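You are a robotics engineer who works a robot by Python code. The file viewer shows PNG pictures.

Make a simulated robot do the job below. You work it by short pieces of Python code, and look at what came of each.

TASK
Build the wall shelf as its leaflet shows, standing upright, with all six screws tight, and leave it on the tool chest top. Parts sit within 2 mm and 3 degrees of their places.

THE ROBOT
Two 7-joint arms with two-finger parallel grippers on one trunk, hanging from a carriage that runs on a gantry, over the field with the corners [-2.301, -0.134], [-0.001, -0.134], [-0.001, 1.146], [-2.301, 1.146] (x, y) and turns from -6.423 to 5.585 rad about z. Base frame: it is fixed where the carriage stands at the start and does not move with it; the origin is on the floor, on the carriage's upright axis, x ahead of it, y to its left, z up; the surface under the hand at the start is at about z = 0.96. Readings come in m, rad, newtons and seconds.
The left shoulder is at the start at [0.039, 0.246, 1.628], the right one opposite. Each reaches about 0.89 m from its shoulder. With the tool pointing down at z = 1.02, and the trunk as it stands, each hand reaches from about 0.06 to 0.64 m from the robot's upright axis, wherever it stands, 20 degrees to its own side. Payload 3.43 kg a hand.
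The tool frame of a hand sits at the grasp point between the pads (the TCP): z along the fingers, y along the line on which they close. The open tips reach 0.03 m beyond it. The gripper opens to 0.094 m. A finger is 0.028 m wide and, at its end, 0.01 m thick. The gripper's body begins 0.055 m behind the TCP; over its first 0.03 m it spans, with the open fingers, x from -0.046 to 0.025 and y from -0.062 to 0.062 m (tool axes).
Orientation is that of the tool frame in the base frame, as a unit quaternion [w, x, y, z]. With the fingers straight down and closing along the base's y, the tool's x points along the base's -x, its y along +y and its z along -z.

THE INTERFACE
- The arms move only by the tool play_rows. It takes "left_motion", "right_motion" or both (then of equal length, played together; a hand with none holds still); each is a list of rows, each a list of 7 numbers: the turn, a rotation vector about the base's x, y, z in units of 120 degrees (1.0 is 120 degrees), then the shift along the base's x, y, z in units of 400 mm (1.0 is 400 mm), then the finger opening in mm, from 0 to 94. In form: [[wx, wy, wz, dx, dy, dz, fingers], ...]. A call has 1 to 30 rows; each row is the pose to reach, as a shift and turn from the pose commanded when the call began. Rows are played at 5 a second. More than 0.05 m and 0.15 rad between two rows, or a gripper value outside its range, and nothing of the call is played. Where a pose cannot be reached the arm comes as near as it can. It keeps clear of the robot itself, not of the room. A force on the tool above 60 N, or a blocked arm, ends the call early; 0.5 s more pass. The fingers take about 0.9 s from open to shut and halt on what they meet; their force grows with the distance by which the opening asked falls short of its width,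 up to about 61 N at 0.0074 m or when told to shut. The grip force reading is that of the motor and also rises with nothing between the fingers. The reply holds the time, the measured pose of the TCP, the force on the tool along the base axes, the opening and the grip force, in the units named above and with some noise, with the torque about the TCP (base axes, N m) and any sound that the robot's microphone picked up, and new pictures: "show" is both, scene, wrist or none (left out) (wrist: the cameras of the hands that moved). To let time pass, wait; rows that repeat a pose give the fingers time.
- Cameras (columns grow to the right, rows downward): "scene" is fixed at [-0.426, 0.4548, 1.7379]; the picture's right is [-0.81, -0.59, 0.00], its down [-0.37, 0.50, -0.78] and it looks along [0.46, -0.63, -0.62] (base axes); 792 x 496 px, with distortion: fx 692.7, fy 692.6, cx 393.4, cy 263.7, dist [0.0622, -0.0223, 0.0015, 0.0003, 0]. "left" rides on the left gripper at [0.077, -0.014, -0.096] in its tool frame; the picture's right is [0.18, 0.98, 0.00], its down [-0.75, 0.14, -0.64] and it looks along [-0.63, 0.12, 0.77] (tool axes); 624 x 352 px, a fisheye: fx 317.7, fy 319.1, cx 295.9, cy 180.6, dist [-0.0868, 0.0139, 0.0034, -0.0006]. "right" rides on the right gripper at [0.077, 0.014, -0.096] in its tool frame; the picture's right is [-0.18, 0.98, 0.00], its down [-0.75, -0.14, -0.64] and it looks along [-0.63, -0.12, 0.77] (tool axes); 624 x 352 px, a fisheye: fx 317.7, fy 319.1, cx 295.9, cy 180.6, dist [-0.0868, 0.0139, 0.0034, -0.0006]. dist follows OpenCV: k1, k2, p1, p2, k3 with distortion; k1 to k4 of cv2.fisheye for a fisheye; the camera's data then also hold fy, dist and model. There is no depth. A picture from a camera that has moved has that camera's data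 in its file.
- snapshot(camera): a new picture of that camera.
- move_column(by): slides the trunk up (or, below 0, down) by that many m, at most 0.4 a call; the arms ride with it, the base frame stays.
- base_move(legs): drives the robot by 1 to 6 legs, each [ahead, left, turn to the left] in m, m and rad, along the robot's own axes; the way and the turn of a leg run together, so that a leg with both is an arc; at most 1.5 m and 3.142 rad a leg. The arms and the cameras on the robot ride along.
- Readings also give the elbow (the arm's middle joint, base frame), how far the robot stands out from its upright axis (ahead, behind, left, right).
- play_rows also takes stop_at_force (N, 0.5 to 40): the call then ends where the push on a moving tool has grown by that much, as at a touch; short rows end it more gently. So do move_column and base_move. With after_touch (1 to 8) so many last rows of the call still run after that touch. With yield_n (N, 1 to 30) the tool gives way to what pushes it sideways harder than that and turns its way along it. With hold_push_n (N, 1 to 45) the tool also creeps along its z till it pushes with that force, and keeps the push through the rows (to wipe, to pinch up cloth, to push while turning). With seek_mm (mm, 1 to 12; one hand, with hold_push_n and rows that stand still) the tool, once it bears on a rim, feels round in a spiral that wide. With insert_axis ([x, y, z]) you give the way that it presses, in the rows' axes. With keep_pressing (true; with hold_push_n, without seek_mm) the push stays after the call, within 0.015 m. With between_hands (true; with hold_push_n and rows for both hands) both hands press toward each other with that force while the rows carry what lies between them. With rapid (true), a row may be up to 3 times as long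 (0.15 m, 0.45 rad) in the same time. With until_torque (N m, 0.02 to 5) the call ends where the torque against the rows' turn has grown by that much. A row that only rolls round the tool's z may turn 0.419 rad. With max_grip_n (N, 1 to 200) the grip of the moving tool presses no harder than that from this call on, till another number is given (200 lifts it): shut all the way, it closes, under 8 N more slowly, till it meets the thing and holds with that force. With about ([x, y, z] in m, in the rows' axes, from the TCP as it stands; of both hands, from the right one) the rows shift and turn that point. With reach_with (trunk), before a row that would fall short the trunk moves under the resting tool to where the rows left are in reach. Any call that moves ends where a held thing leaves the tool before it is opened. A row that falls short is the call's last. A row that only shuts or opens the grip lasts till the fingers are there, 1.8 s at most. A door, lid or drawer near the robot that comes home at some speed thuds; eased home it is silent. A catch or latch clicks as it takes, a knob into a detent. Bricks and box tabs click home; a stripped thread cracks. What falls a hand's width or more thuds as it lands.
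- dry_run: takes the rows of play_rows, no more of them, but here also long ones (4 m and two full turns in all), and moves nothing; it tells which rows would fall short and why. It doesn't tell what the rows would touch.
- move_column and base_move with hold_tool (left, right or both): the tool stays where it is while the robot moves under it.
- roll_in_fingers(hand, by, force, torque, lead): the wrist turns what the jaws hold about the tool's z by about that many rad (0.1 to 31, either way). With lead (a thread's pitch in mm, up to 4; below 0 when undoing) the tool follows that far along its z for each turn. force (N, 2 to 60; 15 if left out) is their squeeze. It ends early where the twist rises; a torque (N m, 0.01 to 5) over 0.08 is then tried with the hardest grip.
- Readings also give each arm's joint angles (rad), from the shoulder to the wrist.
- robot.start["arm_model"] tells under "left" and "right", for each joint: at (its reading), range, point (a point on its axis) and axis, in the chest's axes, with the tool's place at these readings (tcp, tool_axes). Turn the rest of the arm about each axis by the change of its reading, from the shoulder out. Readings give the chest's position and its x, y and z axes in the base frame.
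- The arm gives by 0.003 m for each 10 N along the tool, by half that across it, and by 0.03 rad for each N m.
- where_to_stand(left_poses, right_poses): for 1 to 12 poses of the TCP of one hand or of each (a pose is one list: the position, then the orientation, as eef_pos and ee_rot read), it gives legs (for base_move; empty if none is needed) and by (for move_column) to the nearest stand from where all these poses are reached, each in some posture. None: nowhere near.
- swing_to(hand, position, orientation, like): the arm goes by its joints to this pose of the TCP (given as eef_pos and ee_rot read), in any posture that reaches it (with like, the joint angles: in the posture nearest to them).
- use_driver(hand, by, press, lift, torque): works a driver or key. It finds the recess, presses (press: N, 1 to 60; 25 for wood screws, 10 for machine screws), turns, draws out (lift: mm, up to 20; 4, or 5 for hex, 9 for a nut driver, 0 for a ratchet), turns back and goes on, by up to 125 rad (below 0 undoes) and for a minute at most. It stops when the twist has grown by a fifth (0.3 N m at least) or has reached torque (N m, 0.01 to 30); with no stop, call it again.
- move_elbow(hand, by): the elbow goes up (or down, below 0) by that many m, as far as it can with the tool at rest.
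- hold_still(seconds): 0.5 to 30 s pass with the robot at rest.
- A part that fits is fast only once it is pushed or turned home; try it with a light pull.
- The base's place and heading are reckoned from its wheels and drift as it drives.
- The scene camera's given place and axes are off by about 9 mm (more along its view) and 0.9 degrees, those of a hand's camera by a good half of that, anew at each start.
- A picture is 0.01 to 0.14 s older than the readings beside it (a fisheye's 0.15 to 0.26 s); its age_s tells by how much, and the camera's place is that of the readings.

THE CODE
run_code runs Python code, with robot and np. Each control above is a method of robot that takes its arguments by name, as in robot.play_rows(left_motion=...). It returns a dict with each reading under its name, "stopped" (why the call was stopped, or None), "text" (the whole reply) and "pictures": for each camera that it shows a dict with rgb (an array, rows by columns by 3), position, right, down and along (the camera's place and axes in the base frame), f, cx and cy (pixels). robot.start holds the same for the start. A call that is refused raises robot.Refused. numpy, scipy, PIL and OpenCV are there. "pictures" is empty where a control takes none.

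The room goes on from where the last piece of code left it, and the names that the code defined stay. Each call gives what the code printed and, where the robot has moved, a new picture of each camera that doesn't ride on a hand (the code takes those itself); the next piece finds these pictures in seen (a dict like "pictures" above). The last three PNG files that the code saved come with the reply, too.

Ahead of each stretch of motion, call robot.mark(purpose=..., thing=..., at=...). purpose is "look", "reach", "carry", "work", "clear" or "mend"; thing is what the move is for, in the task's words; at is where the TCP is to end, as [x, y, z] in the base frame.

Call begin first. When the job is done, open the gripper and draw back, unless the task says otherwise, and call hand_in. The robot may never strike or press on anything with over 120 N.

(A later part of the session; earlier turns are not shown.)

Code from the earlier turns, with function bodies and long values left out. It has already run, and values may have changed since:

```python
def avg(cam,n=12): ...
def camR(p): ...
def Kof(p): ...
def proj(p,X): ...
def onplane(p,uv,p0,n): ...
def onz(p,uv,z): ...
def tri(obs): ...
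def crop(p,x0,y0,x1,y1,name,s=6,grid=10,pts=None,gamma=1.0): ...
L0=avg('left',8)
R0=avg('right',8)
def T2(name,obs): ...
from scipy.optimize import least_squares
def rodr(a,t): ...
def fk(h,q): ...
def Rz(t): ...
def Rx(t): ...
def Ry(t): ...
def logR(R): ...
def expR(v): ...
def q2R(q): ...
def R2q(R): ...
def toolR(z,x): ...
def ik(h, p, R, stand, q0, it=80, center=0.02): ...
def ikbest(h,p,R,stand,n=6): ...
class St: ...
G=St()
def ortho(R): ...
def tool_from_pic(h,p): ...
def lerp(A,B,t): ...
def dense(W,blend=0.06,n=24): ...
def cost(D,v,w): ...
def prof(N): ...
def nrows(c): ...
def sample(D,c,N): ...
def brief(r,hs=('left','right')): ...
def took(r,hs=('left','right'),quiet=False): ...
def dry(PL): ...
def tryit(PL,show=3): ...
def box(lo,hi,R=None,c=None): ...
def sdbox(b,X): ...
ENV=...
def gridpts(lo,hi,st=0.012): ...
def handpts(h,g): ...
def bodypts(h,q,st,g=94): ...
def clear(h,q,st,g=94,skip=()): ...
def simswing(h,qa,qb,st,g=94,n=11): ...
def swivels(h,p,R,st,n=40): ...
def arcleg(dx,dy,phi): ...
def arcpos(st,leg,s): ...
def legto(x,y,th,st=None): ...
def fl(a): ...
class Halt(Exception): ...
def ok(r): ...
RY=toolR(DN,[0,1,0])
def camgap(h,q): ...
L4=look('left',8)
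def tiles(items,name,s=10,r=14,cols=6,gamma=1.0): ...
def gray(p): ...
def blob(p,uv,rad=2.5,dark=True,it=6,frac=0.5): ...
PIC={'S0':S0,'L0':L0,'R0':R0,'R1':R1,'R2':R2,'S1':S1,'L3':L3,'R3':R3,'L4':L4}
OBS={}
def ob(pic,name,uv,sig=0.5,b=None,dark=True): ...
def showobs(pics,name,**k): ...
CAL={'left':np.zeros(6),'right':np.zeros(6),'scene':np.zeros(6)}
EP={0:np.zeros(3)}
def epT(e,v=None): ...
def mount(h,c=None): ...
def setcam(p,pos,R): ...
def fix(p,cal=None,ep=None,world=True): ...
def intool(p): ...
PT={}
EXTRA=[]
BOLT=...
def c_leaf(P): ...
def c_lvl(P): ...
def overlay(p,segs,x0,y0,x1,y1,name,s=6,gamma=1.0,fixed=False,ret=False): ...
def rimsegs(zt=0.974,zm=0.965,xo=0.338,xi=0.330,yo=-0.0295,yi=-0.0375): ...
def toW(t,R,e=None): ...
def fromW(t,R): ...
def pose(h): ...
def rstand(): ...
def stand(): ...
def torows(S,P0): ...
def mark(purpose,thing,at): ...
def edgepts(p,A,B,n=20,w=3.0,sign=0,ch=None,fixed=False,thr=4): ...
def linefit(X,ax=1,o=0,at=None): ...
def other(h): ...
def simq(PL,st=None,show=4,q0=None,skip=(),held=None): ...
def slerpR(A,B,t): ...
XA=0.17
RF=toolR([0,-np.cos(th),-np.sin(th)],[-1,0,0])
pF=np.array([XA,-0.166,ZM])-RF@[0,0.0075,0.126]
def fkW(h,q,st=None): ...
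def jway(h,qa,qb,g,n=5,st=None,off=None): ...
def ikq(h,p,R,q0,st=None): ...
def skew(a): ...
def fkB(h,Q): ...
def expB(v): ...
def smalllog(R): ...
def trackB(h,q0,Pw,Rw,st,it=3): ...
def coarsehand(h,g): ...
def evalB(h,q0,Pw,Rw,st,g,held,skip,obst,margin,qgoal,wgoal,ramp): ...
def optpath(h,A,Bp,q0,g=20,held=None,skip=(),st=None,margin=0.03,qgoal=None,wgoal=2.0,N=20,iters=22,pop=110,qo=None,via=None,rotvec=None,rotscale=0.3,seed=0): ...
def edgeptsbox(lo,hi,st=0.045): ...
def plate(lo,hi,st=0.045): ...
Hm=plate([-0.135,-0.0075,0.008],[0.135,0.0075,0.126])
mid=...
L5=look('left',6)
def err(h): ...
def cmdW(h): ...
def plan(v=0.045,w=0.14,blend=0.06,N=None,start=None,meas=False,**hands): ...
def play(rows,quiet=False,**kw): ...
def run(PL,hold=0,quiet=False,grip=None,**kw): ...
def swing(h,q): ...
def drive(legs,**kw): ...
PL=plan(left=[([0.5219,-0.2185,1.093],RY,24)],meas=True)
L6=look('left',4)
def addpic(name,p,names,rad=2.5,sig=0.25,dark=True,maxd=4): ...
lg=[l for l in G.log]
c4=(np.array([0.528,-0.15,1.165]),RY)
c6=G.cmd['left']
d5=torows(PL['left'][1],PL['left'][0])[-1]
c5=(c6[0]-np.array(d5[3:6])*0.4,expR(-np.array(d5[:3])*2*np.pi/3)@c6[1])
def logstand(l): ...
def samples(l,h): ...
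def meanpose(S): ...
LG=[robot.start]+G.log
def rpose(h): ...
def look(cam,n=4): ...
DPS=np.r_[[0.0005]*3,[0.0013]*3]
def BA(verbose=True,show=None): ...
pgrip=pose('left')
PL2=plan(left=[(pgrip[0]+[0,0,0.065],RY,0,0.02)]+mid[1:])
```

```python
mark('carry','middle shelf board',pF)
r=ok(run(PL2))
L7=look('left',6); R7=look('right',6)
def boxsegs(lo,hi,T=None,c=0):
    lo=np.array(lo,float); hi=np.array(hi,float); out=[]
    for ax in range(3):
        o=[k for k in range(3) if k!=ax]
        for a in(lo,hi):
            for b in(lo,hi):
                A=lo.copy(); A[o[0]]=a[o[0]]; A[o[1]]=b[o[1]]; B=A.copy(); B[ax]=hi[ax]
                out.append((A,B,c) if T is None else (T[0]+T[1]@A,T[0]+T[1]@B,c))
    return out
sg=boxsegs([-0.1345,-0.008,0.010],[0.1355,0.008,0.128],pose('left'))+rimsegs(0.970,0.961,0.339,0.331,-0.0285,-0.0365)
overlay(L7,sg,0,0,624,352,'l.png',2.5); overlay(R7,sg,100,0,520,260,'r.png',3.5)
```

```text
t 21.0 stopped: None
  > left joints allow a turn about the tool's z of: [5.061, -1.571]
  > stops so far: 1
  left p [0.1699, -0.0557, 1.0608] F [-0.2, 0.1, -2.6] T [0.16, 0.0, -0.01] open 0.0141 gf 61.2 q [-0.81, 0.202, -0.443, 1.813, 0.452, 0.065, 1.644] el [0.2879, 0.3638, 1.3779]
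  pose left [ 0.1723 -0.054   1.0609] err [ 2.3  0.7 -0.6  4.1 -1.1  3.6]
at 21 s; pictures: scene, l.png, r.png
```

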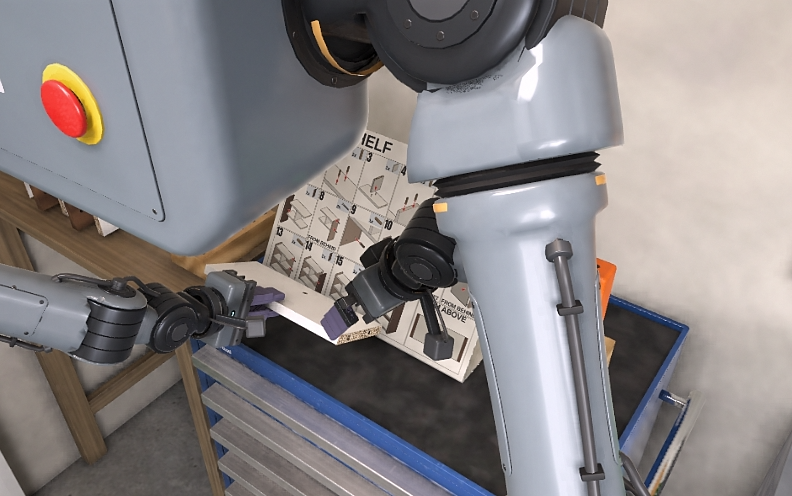

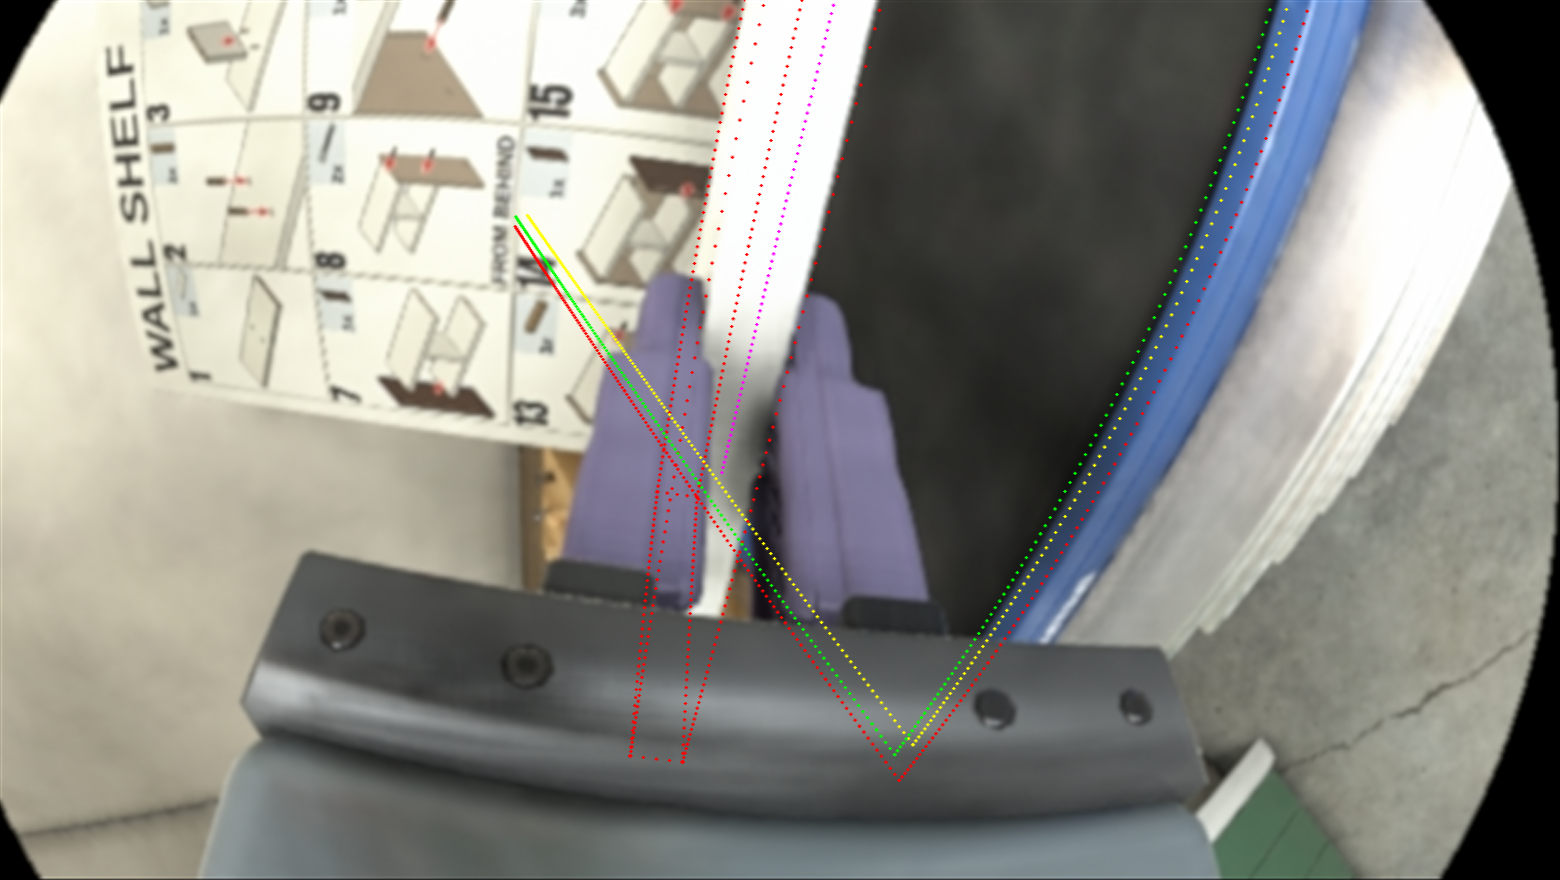

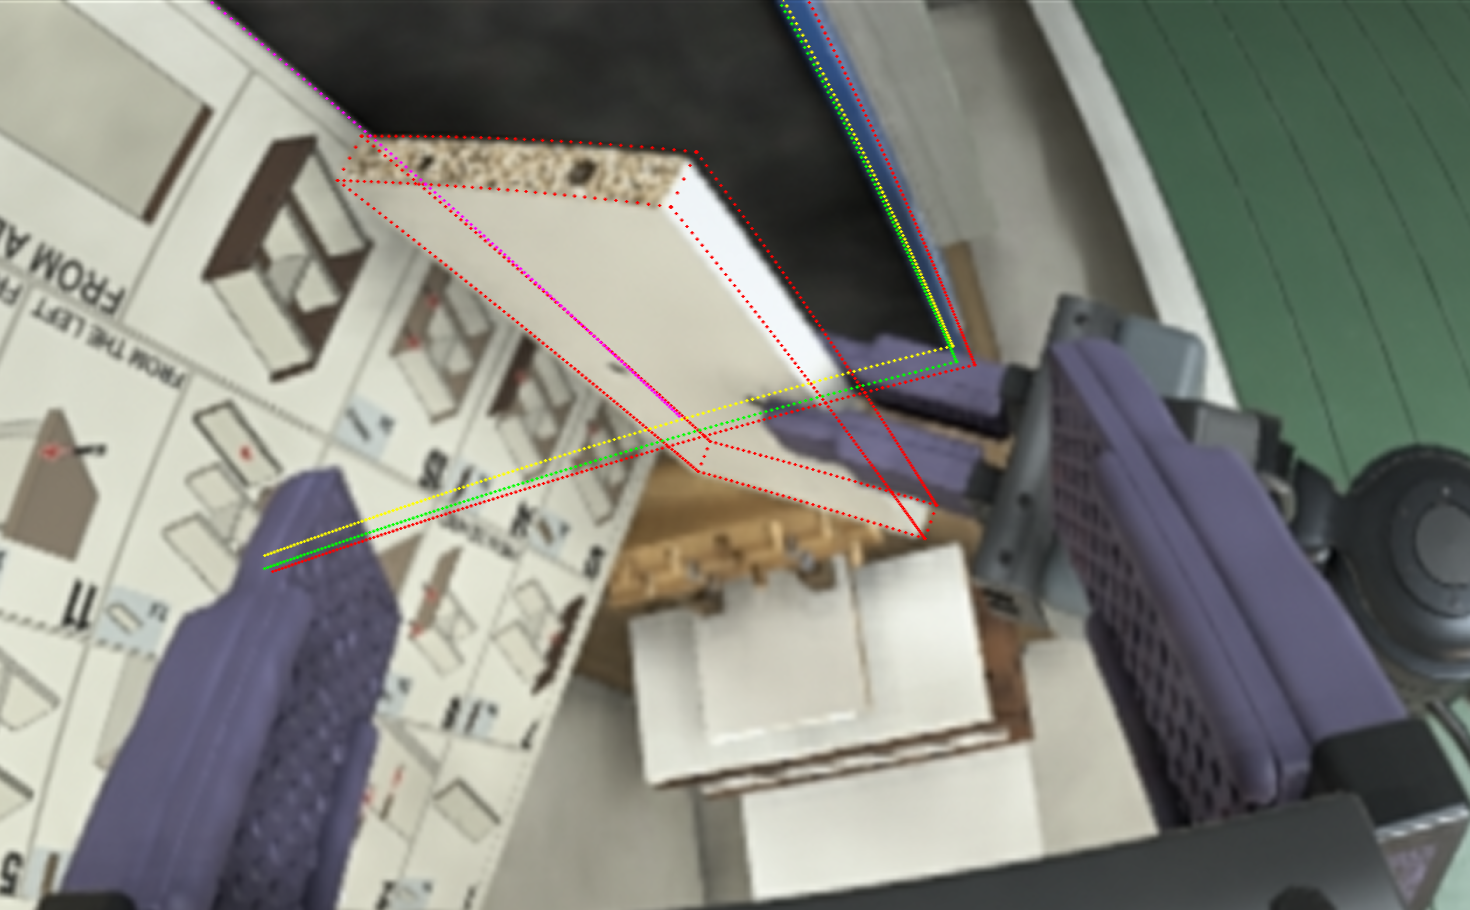

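```python
def linrows(h,pts,g=None,R=None):
    # pts: list of (target position, step) ; straight rows from the commanded pose
    p0,R0=cmdW(h); g=G.grip[h] if g is None else g; S=[]; cur=p0
    for k,(p,st) in enumerate(pts):
        n=max(1,int(np.ceil(np.linalg.norm(np.array(p)-cur)/st-1e-6)))
        for t in np.linspace(0,1,n+1)[1:]: S.append((cur+(np.array(p)-cur)*t,R0 if R is None else (slerpR(R0,R,t) if k==0 else R),g))
        cur=np.array(p,float)
    return {h:((p0,R0,G.grip[h]),S)}
e=err('left'); Rc=expR(-e[3:]/1000*0.7)@RF; off=-e[:3]/1000*0.7
pF=np.array([XA,-0.167,0.961])-RF@[0,0.008,0.128]
r=run(linrows('left',[(pF+off+[0,0,0.004],0.005),(pF+off+[0,0,-0.006],0.0012)],R=Rc),stop_at_force=2.0)
T=pose('left'); print('edge',T[0]+T[1]@[0,0.008,0.128],T[0]+T[1]@[0.135,0.008,0.128],T[0]+T[1]@[-0.135,0.008,0.128])
R8=look('right',4); sg=boxsegs([-0.1345,-0.008,0.010],[0.1355,0.008,0.128],T)
overlay(R8,sg,150,0,450,200,'r.png',4)
```

```text
t 24.4 stopped: stopped in row 14 (left hand): the force on the tool changed by as much as was asked; the commanded pose now lies on the row's line, as far along as the tool got
  > left joints allow a turn about the tool's z of: [5.236, -1.571]
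  > stops so far: 1
  > stopped in row 14 (left hand): the force on the tool changed by as much as was asked; the commanded pose now lies on the row's line, as far along as the tool got
  left p [0.169, -0.0628, 1.0296] F [-0.1, 0.3, -2.7] T [0.06, -0.01, -0.01] open 0.0141 gf 61.0 q [-0.742, 0.176, -0.433, 1.681, 0.428, 0.126, 1.672] el [0.2764, 0.3474, 1.3592]
  pose left [ 0.171  -0.0608  1.0296] err [0. 0. 0. 0. 0. 0.]
edge [ 0.1705 -0.1681  0.9592] [ 0.0355 -0.1672  0.959 ] [ 0.3055 -0.1689  0.9595]
at 24 s; pictures: scene, r.png
```

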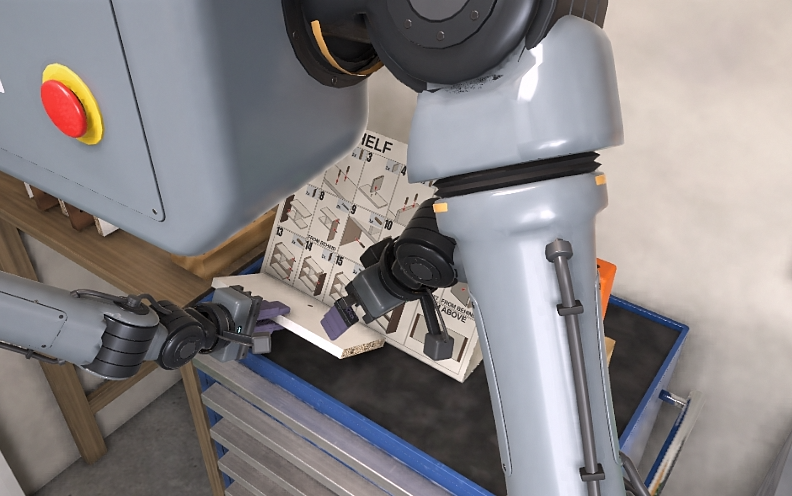

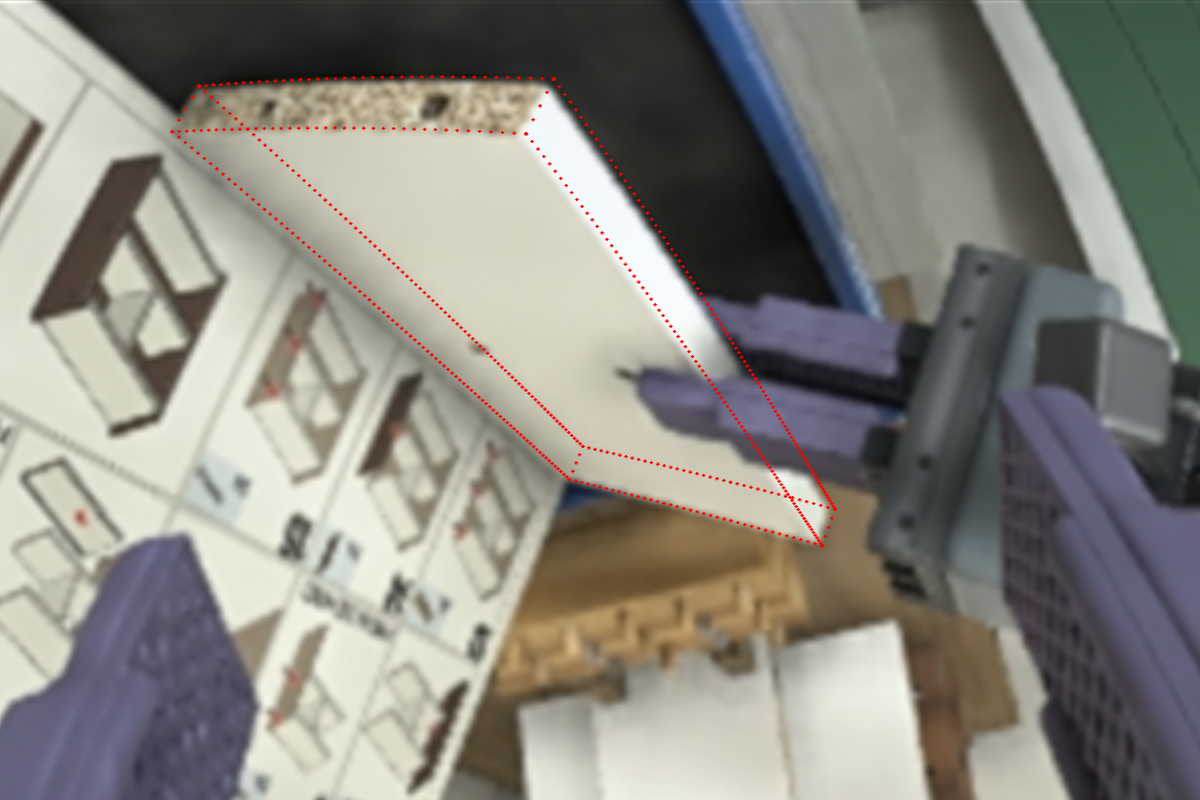

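```python
def fixd(p):
    q=fix(p); d=p.get('dp')
    return q if d is None else setcam(q,q['position']+d[:3],expR(d[3:])@camR(q))
def circ(c,r,ax=(0,0,1),col=0,n=16):
    ax=np.array(ax,float); u=np.cross(ax,[0.3,0.5,0.81]); u/=np.linalg.norm(u); v=np.cross(ax,u); P=[np.array(c)+r*(np.cos(t)*u+np.sin(t)*v) for t in np.linspace(0,2*np.pi,n+1)]
    return [(P[i],P[i+1],col) for i in range(n)]
SC=['sb1','sc1','sb3','sc3','sa5','sb5']
for n in SC: print(n,PT[n])
A_=np.array([[1,'abc'.index(n[1]),int(n[2])] for n in SC],float); GRID=np.linalg.lstsq(A_,np.array([PT[n] for n in SC]),rcond=None)[0]; print(GRID)
def slot(n): return np.array([1,'abc'.index(n[0]),int(n[1])])@GRID
DW=['a0','b0','c0','a1','a2','b2','c2','a3','a4','b4']
sg=[]
for n in DW:
    s=slot(n); sg+=circ([s[0],s[1],1.0065],0.004,col=1)+circ([s[0],s[1],1.0215],0.004,col=0)
for n in SC:
    s=PT[n]; sg+=circ([s[0],s[1],1.0065],0.0035,col=1)+circ(s,0.005,col=3)
overlay(fixd(R0),sg,510,150,624,260,'a.png',11,fixed=True); overlay(fixd(L4),sg,130,5,240,180,'b.png',7,fixed=True);  overlay(fixd(L6),sg,95,10,225,170,'c.png',7,fixed=True)
```

```text
sb1 [ 0.4241 -0.1602  1.0145]
sc1 [ 0.454  -0.1601  1.0144]
sb3 [ 0.4241 -0.2201  1.0151]
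sc3 [ 0.4538 -0.2204  1.0153]
sa5 [ 0.3938 -0.28    1.015 ]
sb5 [ 0.4237 -0.2801  1.0152]
[[ 0.3943 -0.13    1.0139]
 [ 0.0299 -0.0001  0.0002]
 [-0.0001 -0.03    0.0002]]
at 24 s; pictures: a.png, b.png, c.png
```

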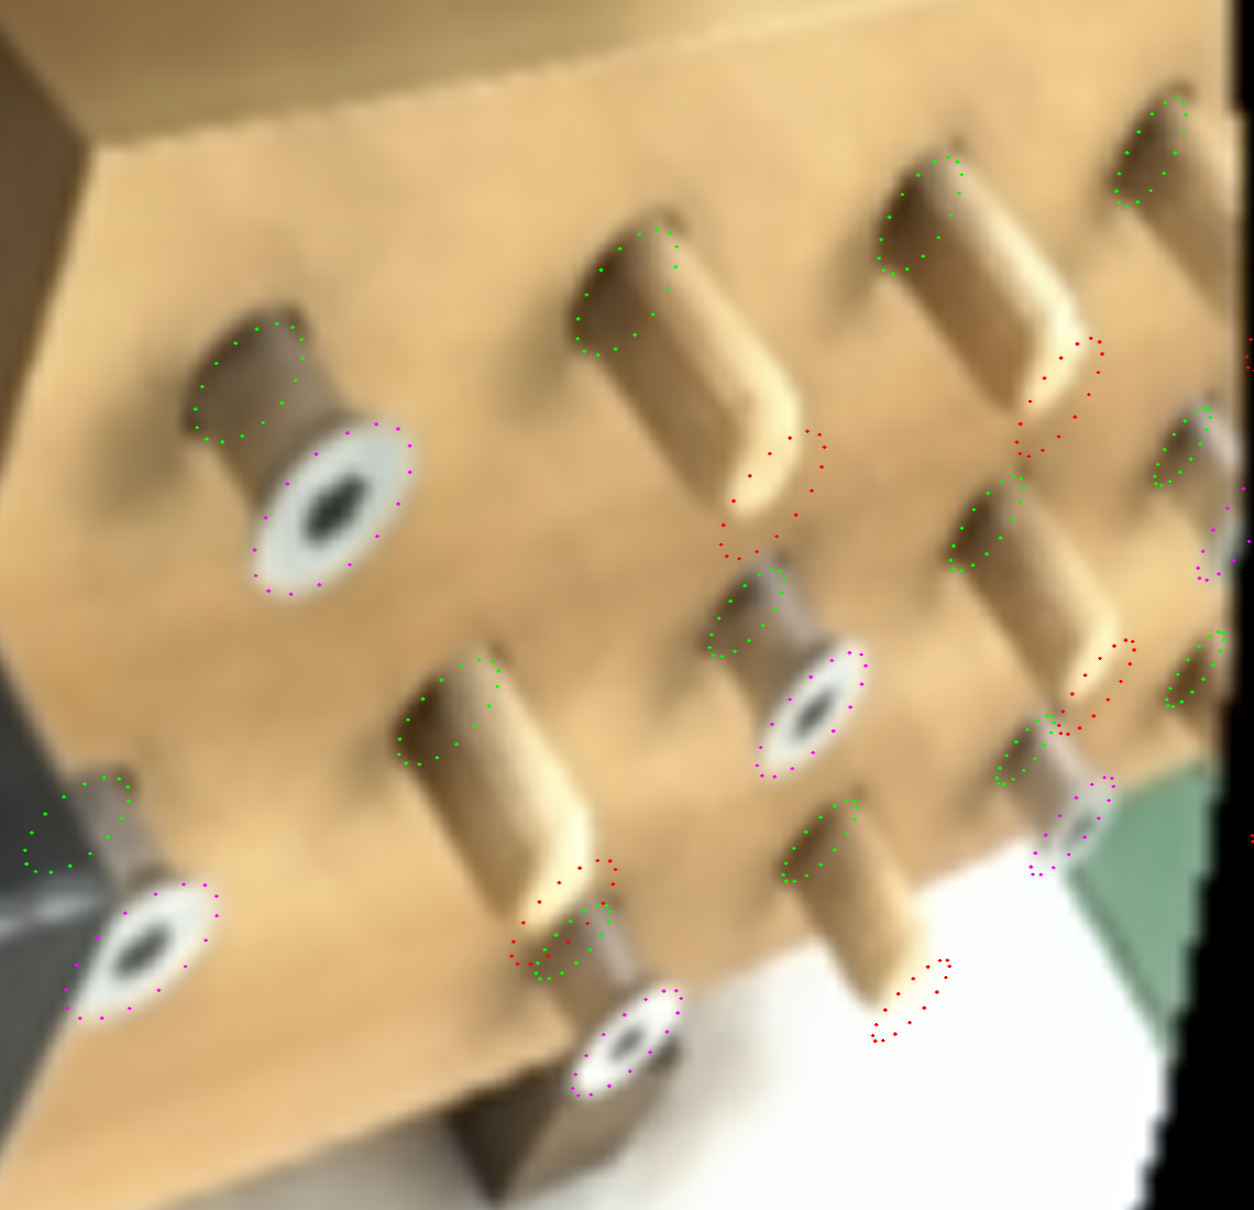

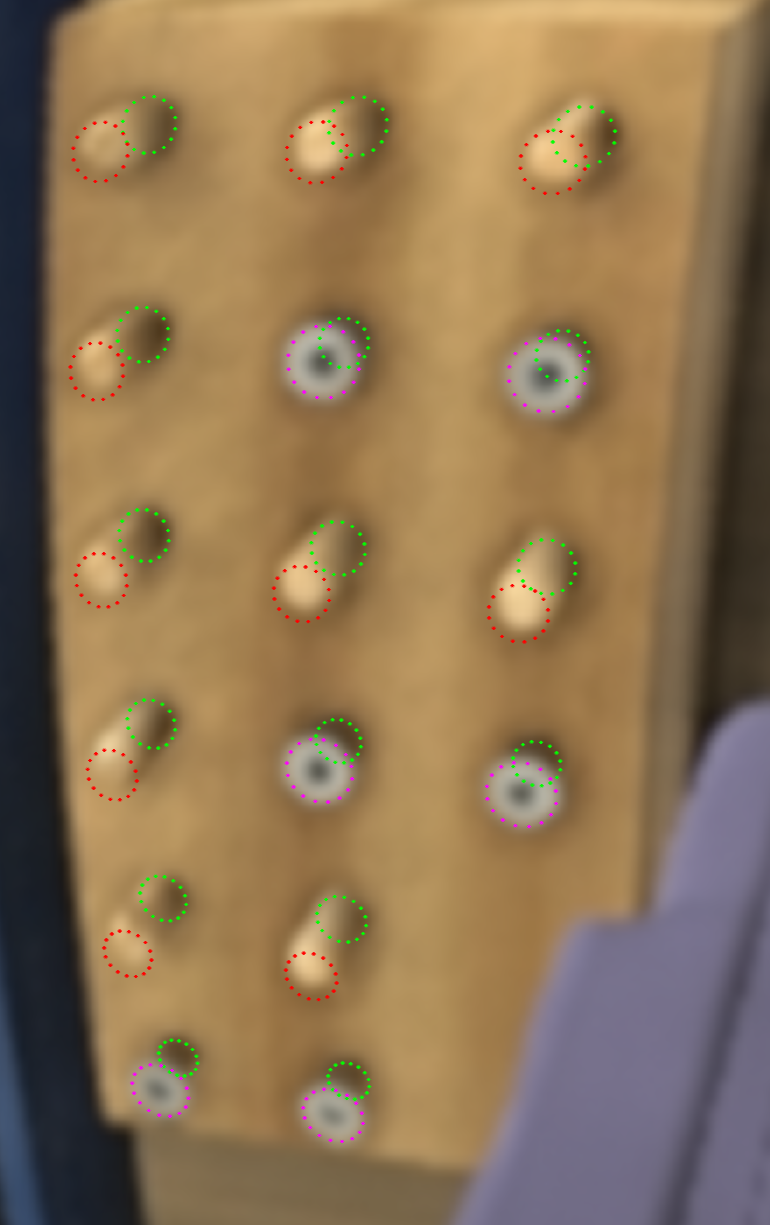

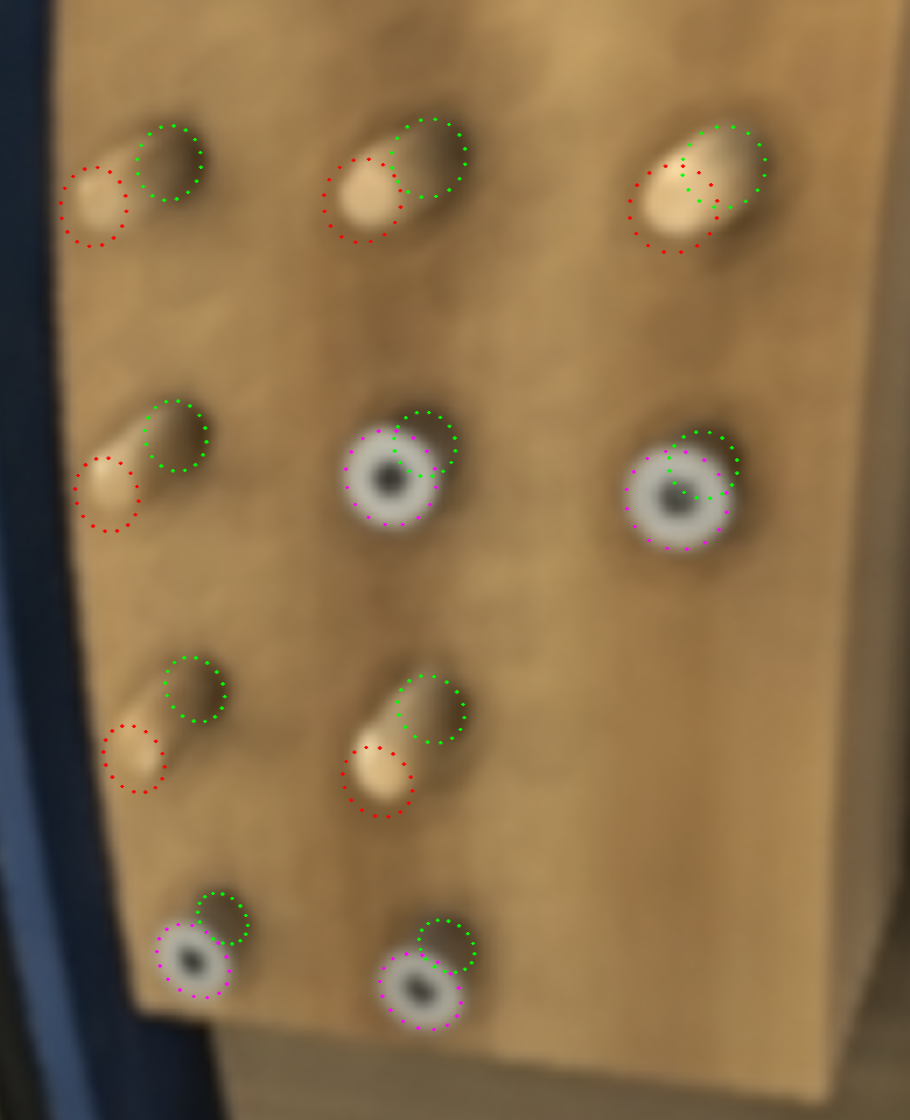

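```python
ZM=0.960
ENV.update(chest=box([-0.337,-0.488,0],[0.339,-0.0285,0.960]),rimF=box([-0.337,-0.0365,0.9],[0.339,-0.0285,0.970]),rimL=box([0.331,-0.488,0.9],[0.339,-0.0285,0.970]),handles=box([-0.29,-0.03,0],[0.292,0.003,0.932]),
  leaf=box([-0.107,-0.004,0],[0.315,0,0.30],Rx(np.radians(30)),[0,-0.177,0.965]),block=box([0.378,-0.296,0.9],[0.470,-0.114,1.02]),table=box([0.352,-0.49,0.9],[0.95,-0.03,0.962]))
p0,Rr=cmdW('left')
mark('clear','middle shelf board',p0+[0,0.05,0.03])
S=[(p0+[0,0,0.0005],Rr,22),(p0+[0,0,0.001],Rr,38),(p0+[0,0,0.0015],Rr,54),(p0+[0,0,0.002],Rr,70),(p0+[0,0,0.002],Rr,84),(p0+[0,0.001,0.002],Rr,94),(p0+[0,0.003,0.002],Rr,94),(p0+[0,0.006,0.0022],Rr,94),(p0+[0,0.009,0.0026],Rr,94),(p0+[0,0.012,0.003],Rr,94),(p0+[0,0.015,0.004],Rr,94),(p0+[0,0.018,0.0055],Rr,94),(p0+[0,0.024,0.010],Rr,94),(p0+[0,0.034,0.018],Rr,94),(p0+[0,0.042,0.028],Rr,94)]
r=ok(run({'left':((p0,Rr,0),S)})); G.held['left']=None
R9=look('right',4); L9=look('left',4); sg=boxsegs([0.0355,-0.168,0.96],[0.3055,-0.050,0.976])
overlay(R9,sg,150,0,450,200,'r.png',4); overlay(L9,sg,0,0,624,352,'l.png',2.5)
```

```text
t 29.1 stopped: None
  > left joints allow a turn about the tool's z of: [5.061, -1.571]
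  > stops so far: 1
  left p [0.1693, -0.0217, 1.0577] F [0.2, -0.2, 0.2] T [-0.03, 0.02, -0.01] open 0.0939 gf 0.2 q [-0.881, 0.206, -0.445, 1.806, 0.456, 0.145, 1.642] el [0.2881, 0.3803, 1.394]
  pose left [ 0.1708 -0.0188  1.0579] err [-0.2  0.   0.4  8.2 -0.7  0.6]
at 29 s; pictures: scene, r.png, l.png
```

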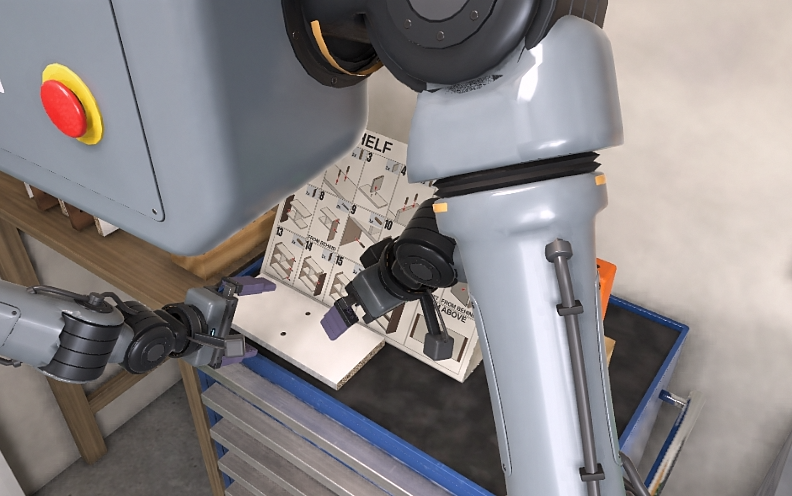

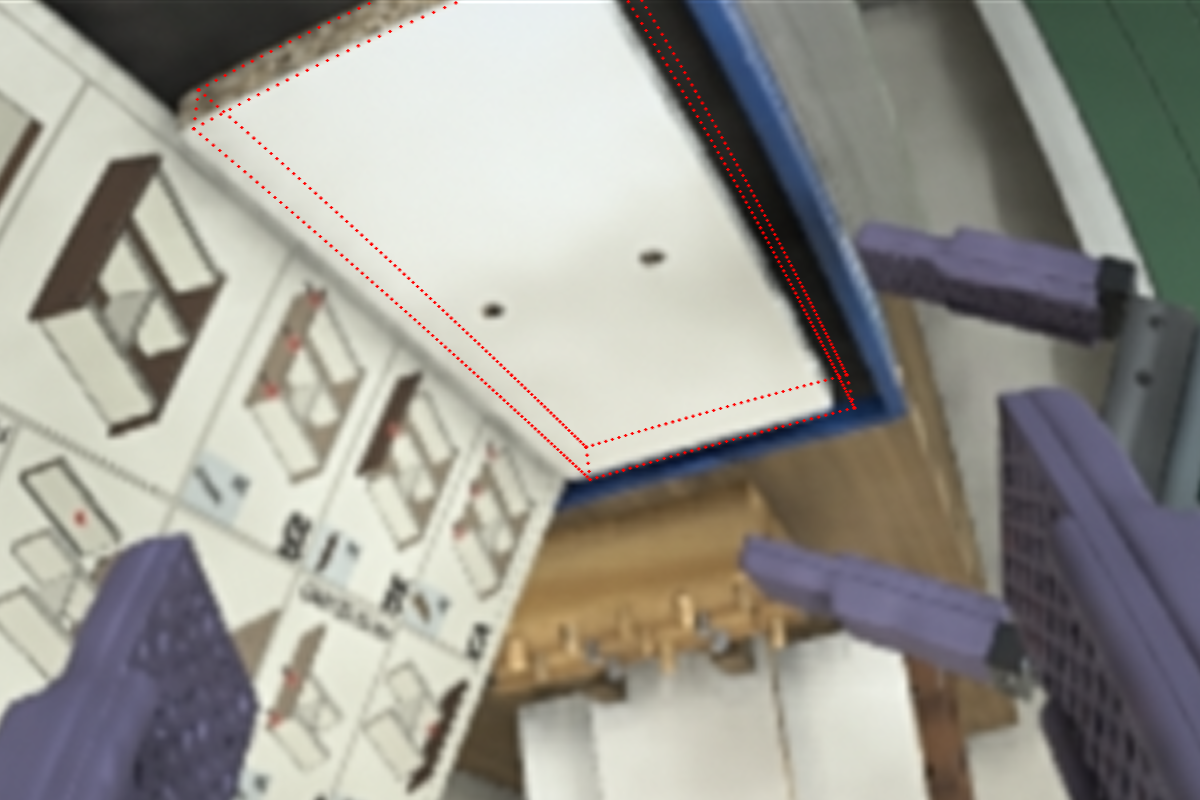

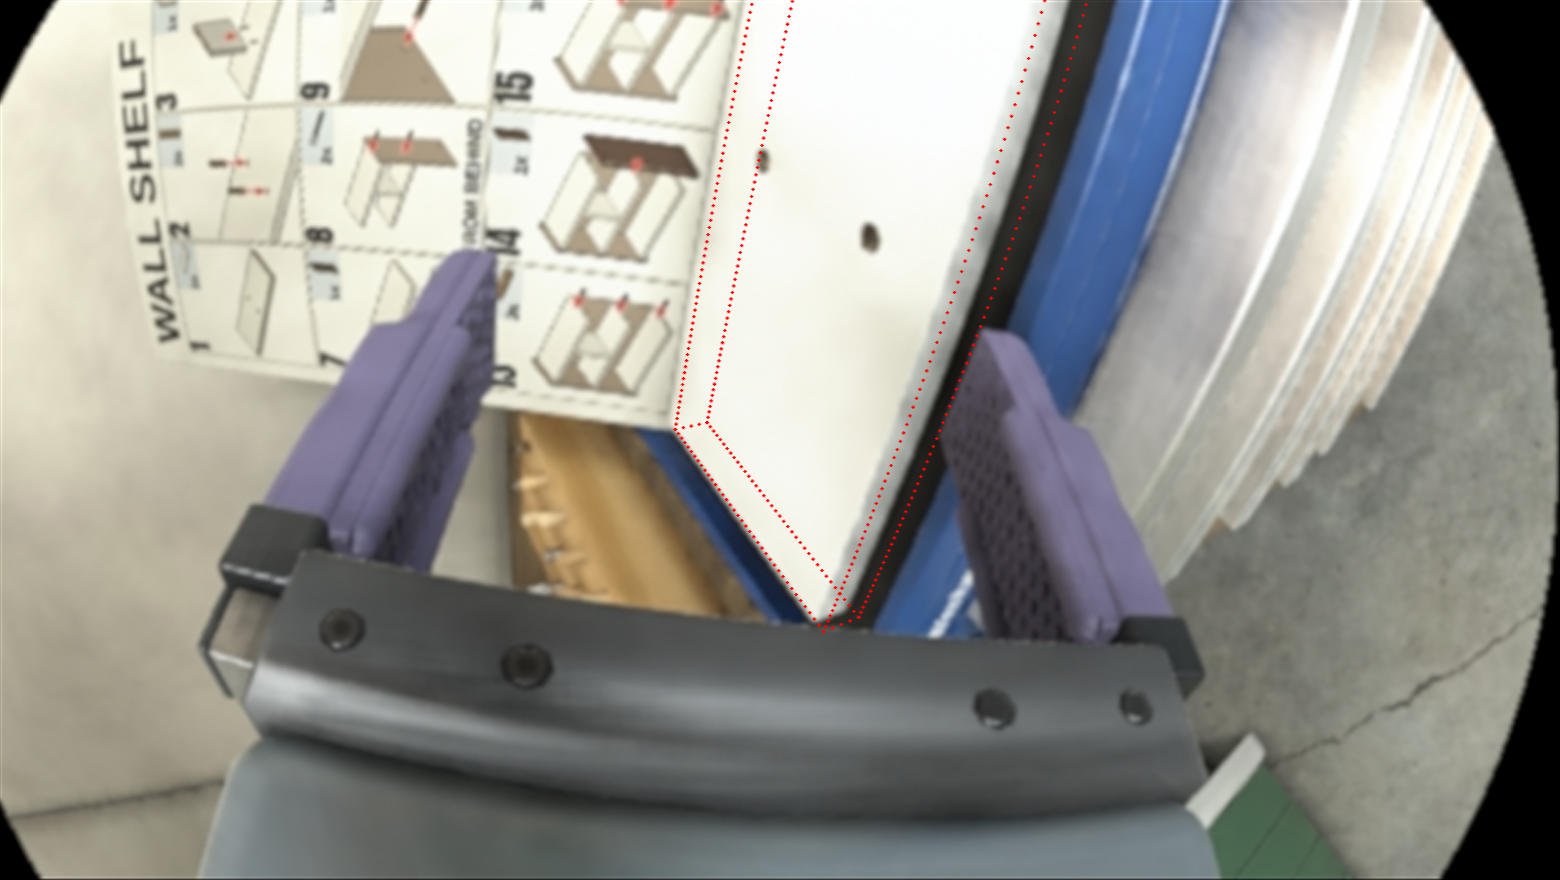

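```python
S9=look('scene',6); PIC.update(R9=R9,L9=L9,S9=S9)
ob('R9','h1',(273,77.5),0.25,5); ob('R9','h2',(313,64.3),0.25,5); ob('L9','h1',(305,64),0.25,7); ob('L9','h2',(348,95),0.25,7); ob('S9','h1',(307,315),0.25,4); ob('S9','h2',(282,334),0.25,4)
for n in('lf_base','g1','g2','g3','g4','g5','g6','g7','g8','g9','g10','g11','rim_fl'): OBS[('R9',n)]=OBS[('R3',n)]
for k in [k for k in OBS if k[0]=='R9' and k[1] in('g2',)]: pass
# R3 and R9 are the same pose: keep the holes with R3 instead
for k in [k for k in OBS if k[0]=='R9']:
    v=OBS.pop(k); OBS[('R3',k[1])]=v
q9=fix(L9)
tiles([(L9,proj(q9,PT[n])[0],n) for n in('lf_tl','lf_bl')]+[(L9,u,'x') for u in((194.7,44),(199,164),(58,40),(123,42))],'a.png',s=8,r=14,cols=6)
EXTRA.append(lambda P:np.array([P['h1'][2]-P['h2'][2],np.linalg.norm(P['h1']-P['h2'])-np.linalg.norm(P['mh_up']-P['mh_lo'])])/0.0002)
BA(show=['L9','R3','S9']); print(PT['h1'],PT['h2'],np.linalg.norm(PT['h1']-PT['h2']),slot('b0'),PT['sb1'])
ENV['work']=box([0.033,-0.175,0.9],[0.306,-0.053,0.976])
s=slot('b0'); pd=np.array([s[0],s[1],1.039])
mid=optpath('left',cmdW('left'),(pd+[0,0,0.03],RY),G.r['left_joint angles'],50,None,margin=0.025,via=[0,0,0.03])
PL=plan(left=[(m[0],m[1],max(22,94-8*(i+1))) for i,m in enumerate(mid)]); simq(PL,show=2); dry(PL)
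```

```text
cost 44.6 137
left [ 5.6  0.5 -6.1  2.1 -0.3  1.9] sd [0.7 0.4 1.  1.5 2.  1.5]
right [ 1.9 -1.  -0.1  1.3  1.2  7.6] sd [0.7 0.4 0.9 1.3 2.  1.6]
scene [-1.3 -5.9  6.4  0.4  8.6 -3. ] sd [3.1 3.6 3.  2.9 1.9 2.9]
ep {1: array([ 1.5,  1.1, -3.4])}
R3 rms 0.27 [] [-0.   0.2  0.   0.3 -1.2  0.9]
L9 rms 0.10 [] [-0.2 -0.  -0.3  0.4  0.4 -0.2]
S9 rms 0.19 [] 
[ 0.1694 -0.1449  0.9746] [ 0.1697 -0.0869  0.9745] 0.058021558881256236 [ 0.4242 -0.1301  1.0142] [ 0.4232 -0.1602  1.0146]
opt cost 3.96 min clear 0.023 q end [-0.    1.02 -0.48  1.67 -1.15 -0.59  1.64]
left
  1 [ 0.195 -0.032  1.059] e0.000 mg0.29 [-0.86  0.34 -0.41  1.87  0.37  0.02  1.63] el[0.34 0.37 1.4 ] rimF 0.030 oth0.16 cg0.183 
  3 [ 0.234 -0.053  1.059] e0.000 mg0.34 [-0.82  0.56 -0.35  1.94  0.19 -0.18  1.65] el[0.41 0.34 1.41] work 0.033 oth0.20 cg0.184 
  5 [ 0.268 -0.072  1.059] e0.000 mg0.42 [-0.73  0.75 -0.31  1.96 -0.03 -0.32  1.71] el[0.46 0.3  1.42] work 0.040 oth0.24 cg0.185 
  7 [ 0.302 -0.086  1.066] e0.000 mg0.52 [-0.63  0.93 -0.29  1.98 -0.28 -0.43  1.78] el[0.5  0.25 1.44] work 0.052 oth0.27 cg0.186 
  9 [ 0.339 -0.097  1.079] e0.000 mg0.54 [-0.49  1.06 -0.29  1.97 -0.58 -0.49  1.84] el[0.53 0.21 1.46] block 0.034 oth0.30 cg0.186 
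  11 [ 0.38  -0.11   1.083] e0.000 mg0.58 [-0.26  1.09 -0.36  1.88 -0.89 -0.52  1.8 ] el[0.54 0.17 1.46] block 0.031 oth0.34 cg0.186 
  13 [ 0.417 -0.126  1.072] e0.000 mg0.35 [-0.04  1.04 -0.46  1.71 -1.11 -0.58  1.67] el[0.53 0.13 1.44] block 0.022 oth0.37 cg0.183 
  14 [ 0.424 -0.13   1.069] e0.000 mg0.32 [-0.    1.02 -0.48  1.67 -1.15 -0.59  1.64] el[0.52 0.12 1.44] block 0.019 oth0.38 cg0.182 
15 rows; dry: every row is in reach
at 29 s; pictures: scene, a.png
```

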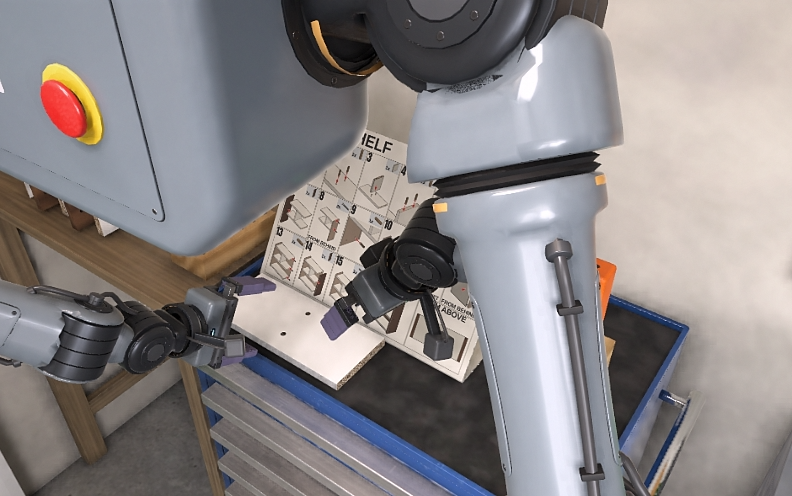

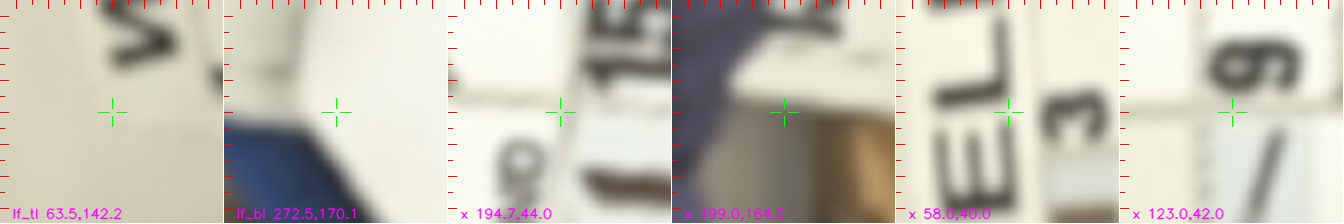

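```python
def refit_grid():
    global GRID
    GRID=np.linalg.lstsq(A_,np.array([PT[n] for n in SC]),rcond=None)[0]
refit_grid()
mark('reach','dowel',pd)
r=ok(run(PL))
L10=look('left',6); addpic('L10',L10,SC,3.0,maxd=5)
sg=[]
for n in DW:
    s=slot(n); sg+=circ([s[0],s[1],1.006],0.004,col=1)+circ([s[0],s[1],1.0195],0.003,col=0)
T=pose('left'); sg+=[(T[0]+T[1]@[0,0,0.0],T[0]+T[1]@[0,0,0.06],4)]
overlay(L10,sg,150,10,450,250,'l.png',5)
```

```text
t 32.5 stopped: None
  > left joints allow a turn about the tool's z of: [4.887, -1.571]
  > stops so far: 1
  left p [0.4221, -0.1299, 1.0694] F [-0.1, -0.5, -0.2] T [0.01, 0.0, -0.04] open 0.0218 gf 0.0 q [-0.003, 1.011, -0.469, 1.67, -1.155, -0.606, 1.639] el [0.5215, 0.1225, 1.4375]
  pose left [ 0.4232 -0.1307  1.0692] err [-1.  -0.6  0.2 -0.5 -3.6  2.1]
L10 sb1 [2.3 1.5]
L10 sc1 [3.9 6.1]
L10 sb3 [-4.3  0.5]
L10 sc3 [3.  6.8]
L10 sa5 [  1.4 -11.6]
L10 sb5 [  4.  -10.3]
at 32 s; pictures: scene, l.png
```

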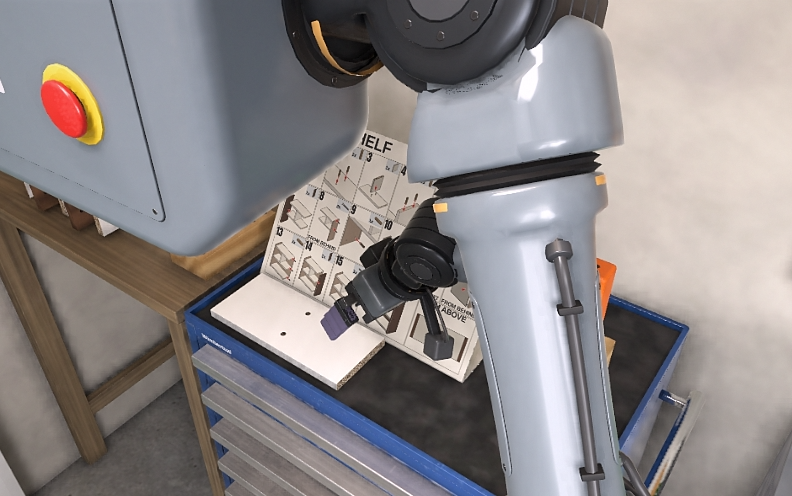

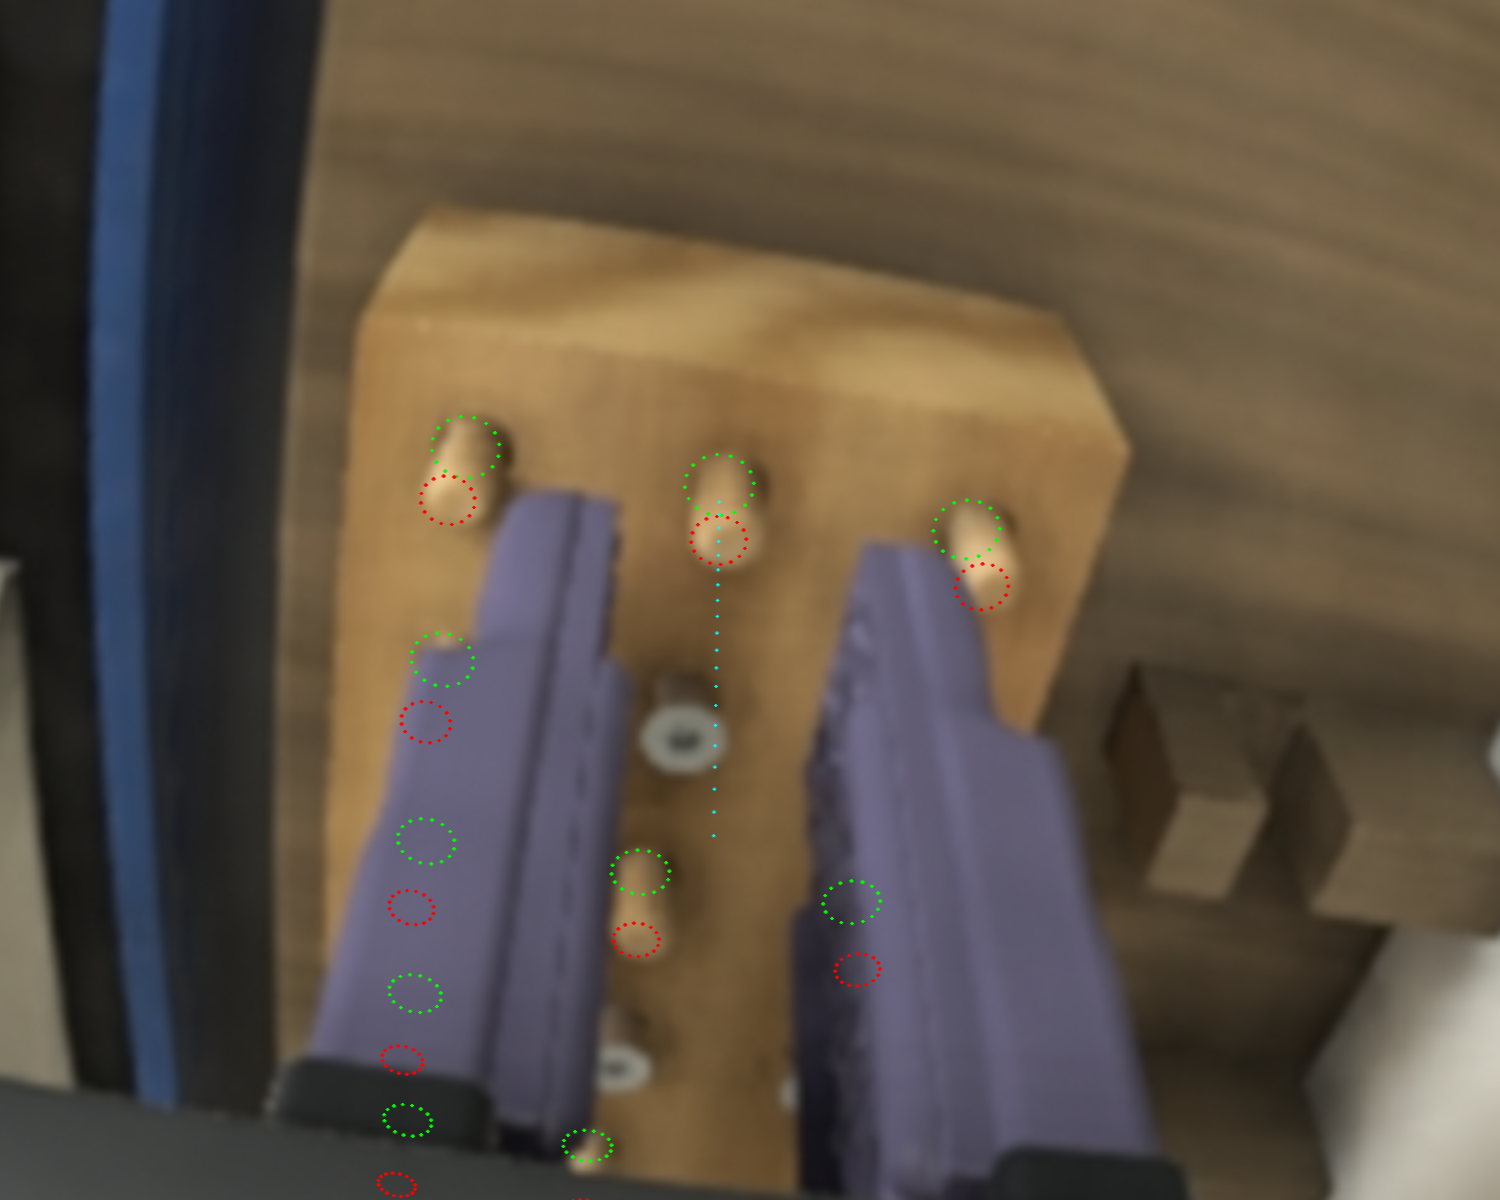

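```python
for k in [k for k in OBS if k[0]=='L10' and k[1]!='sb1']: del OBS[k]
def go(h,p,R=None,g=None,grip=None,meas=True,v=0.03,**kw):
    return run(plan(v=v,meas=meas,**{h:[(np.array(p,float),R,g)]}),grip=None if grip is None else {h:grip},**kw)
r=ok(go('left',[0.4239,-0.1308,1.039],RY,20,grip=0,v=0.02))
L11=look('left',4); G.pick=pose('left')
mark('carry','dowel',[0.1694,-0.1449,1.015])
p0,R0_=cmdW('left')
r=ok(go('left',p0+[0,0,0.035],None,meas=False,v=0.02))
L12=look('left',6); R12=look('right',6)
crop(L11,230,60,370,190,'a.png',6); crop(L12,230,60,370,190,'b.png',6); crop(R12,290,120,370,190,'c.png',10)
```

```text
t 34.1 stopped: None
  > left joints allow a turn about the tool's z of: [4.887, -4.887]
  > stops so far: 1
  left p [0.4239, -0.1298, 1.0399] F [-0.7, -0.1, 0.1] T [0.0, -0.03, 0.03] open 0.0061 gf 60.8 q [0.002, 0.963, -0.503, 1.576, -1.072, -0.611, 1.539] el [0.5105, 0.1191, 1.4224]
  pose left [ 0.424  -0.1299  1.0393] err [-0.9  0.4  0.5 -0.4 -4.3  3.1]
t 35.3 stopped: None
  > left joints allow a turn about the tool's z of: [4.887, -1.571]
  > stops so far: 1
  left p [0.423, -0.1304, 1.0733] F [-0.2, 0.0, -0.7] T [-0.01, 0.0, 0.01] open 0.0061 gf 61.3 q [-0.009, 1.019, -0.463, 1.681, -1.164, -0.6, 1.648] el [0.5217, 0.1237, 1.4386]
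  pose left [ 0.4236 -0.1294  1.0728] err [-1.3  0.9 -1.   0.4 -4.9  3.5]
at 35 s; pictures: scene, a.png, b.png, c.png
```

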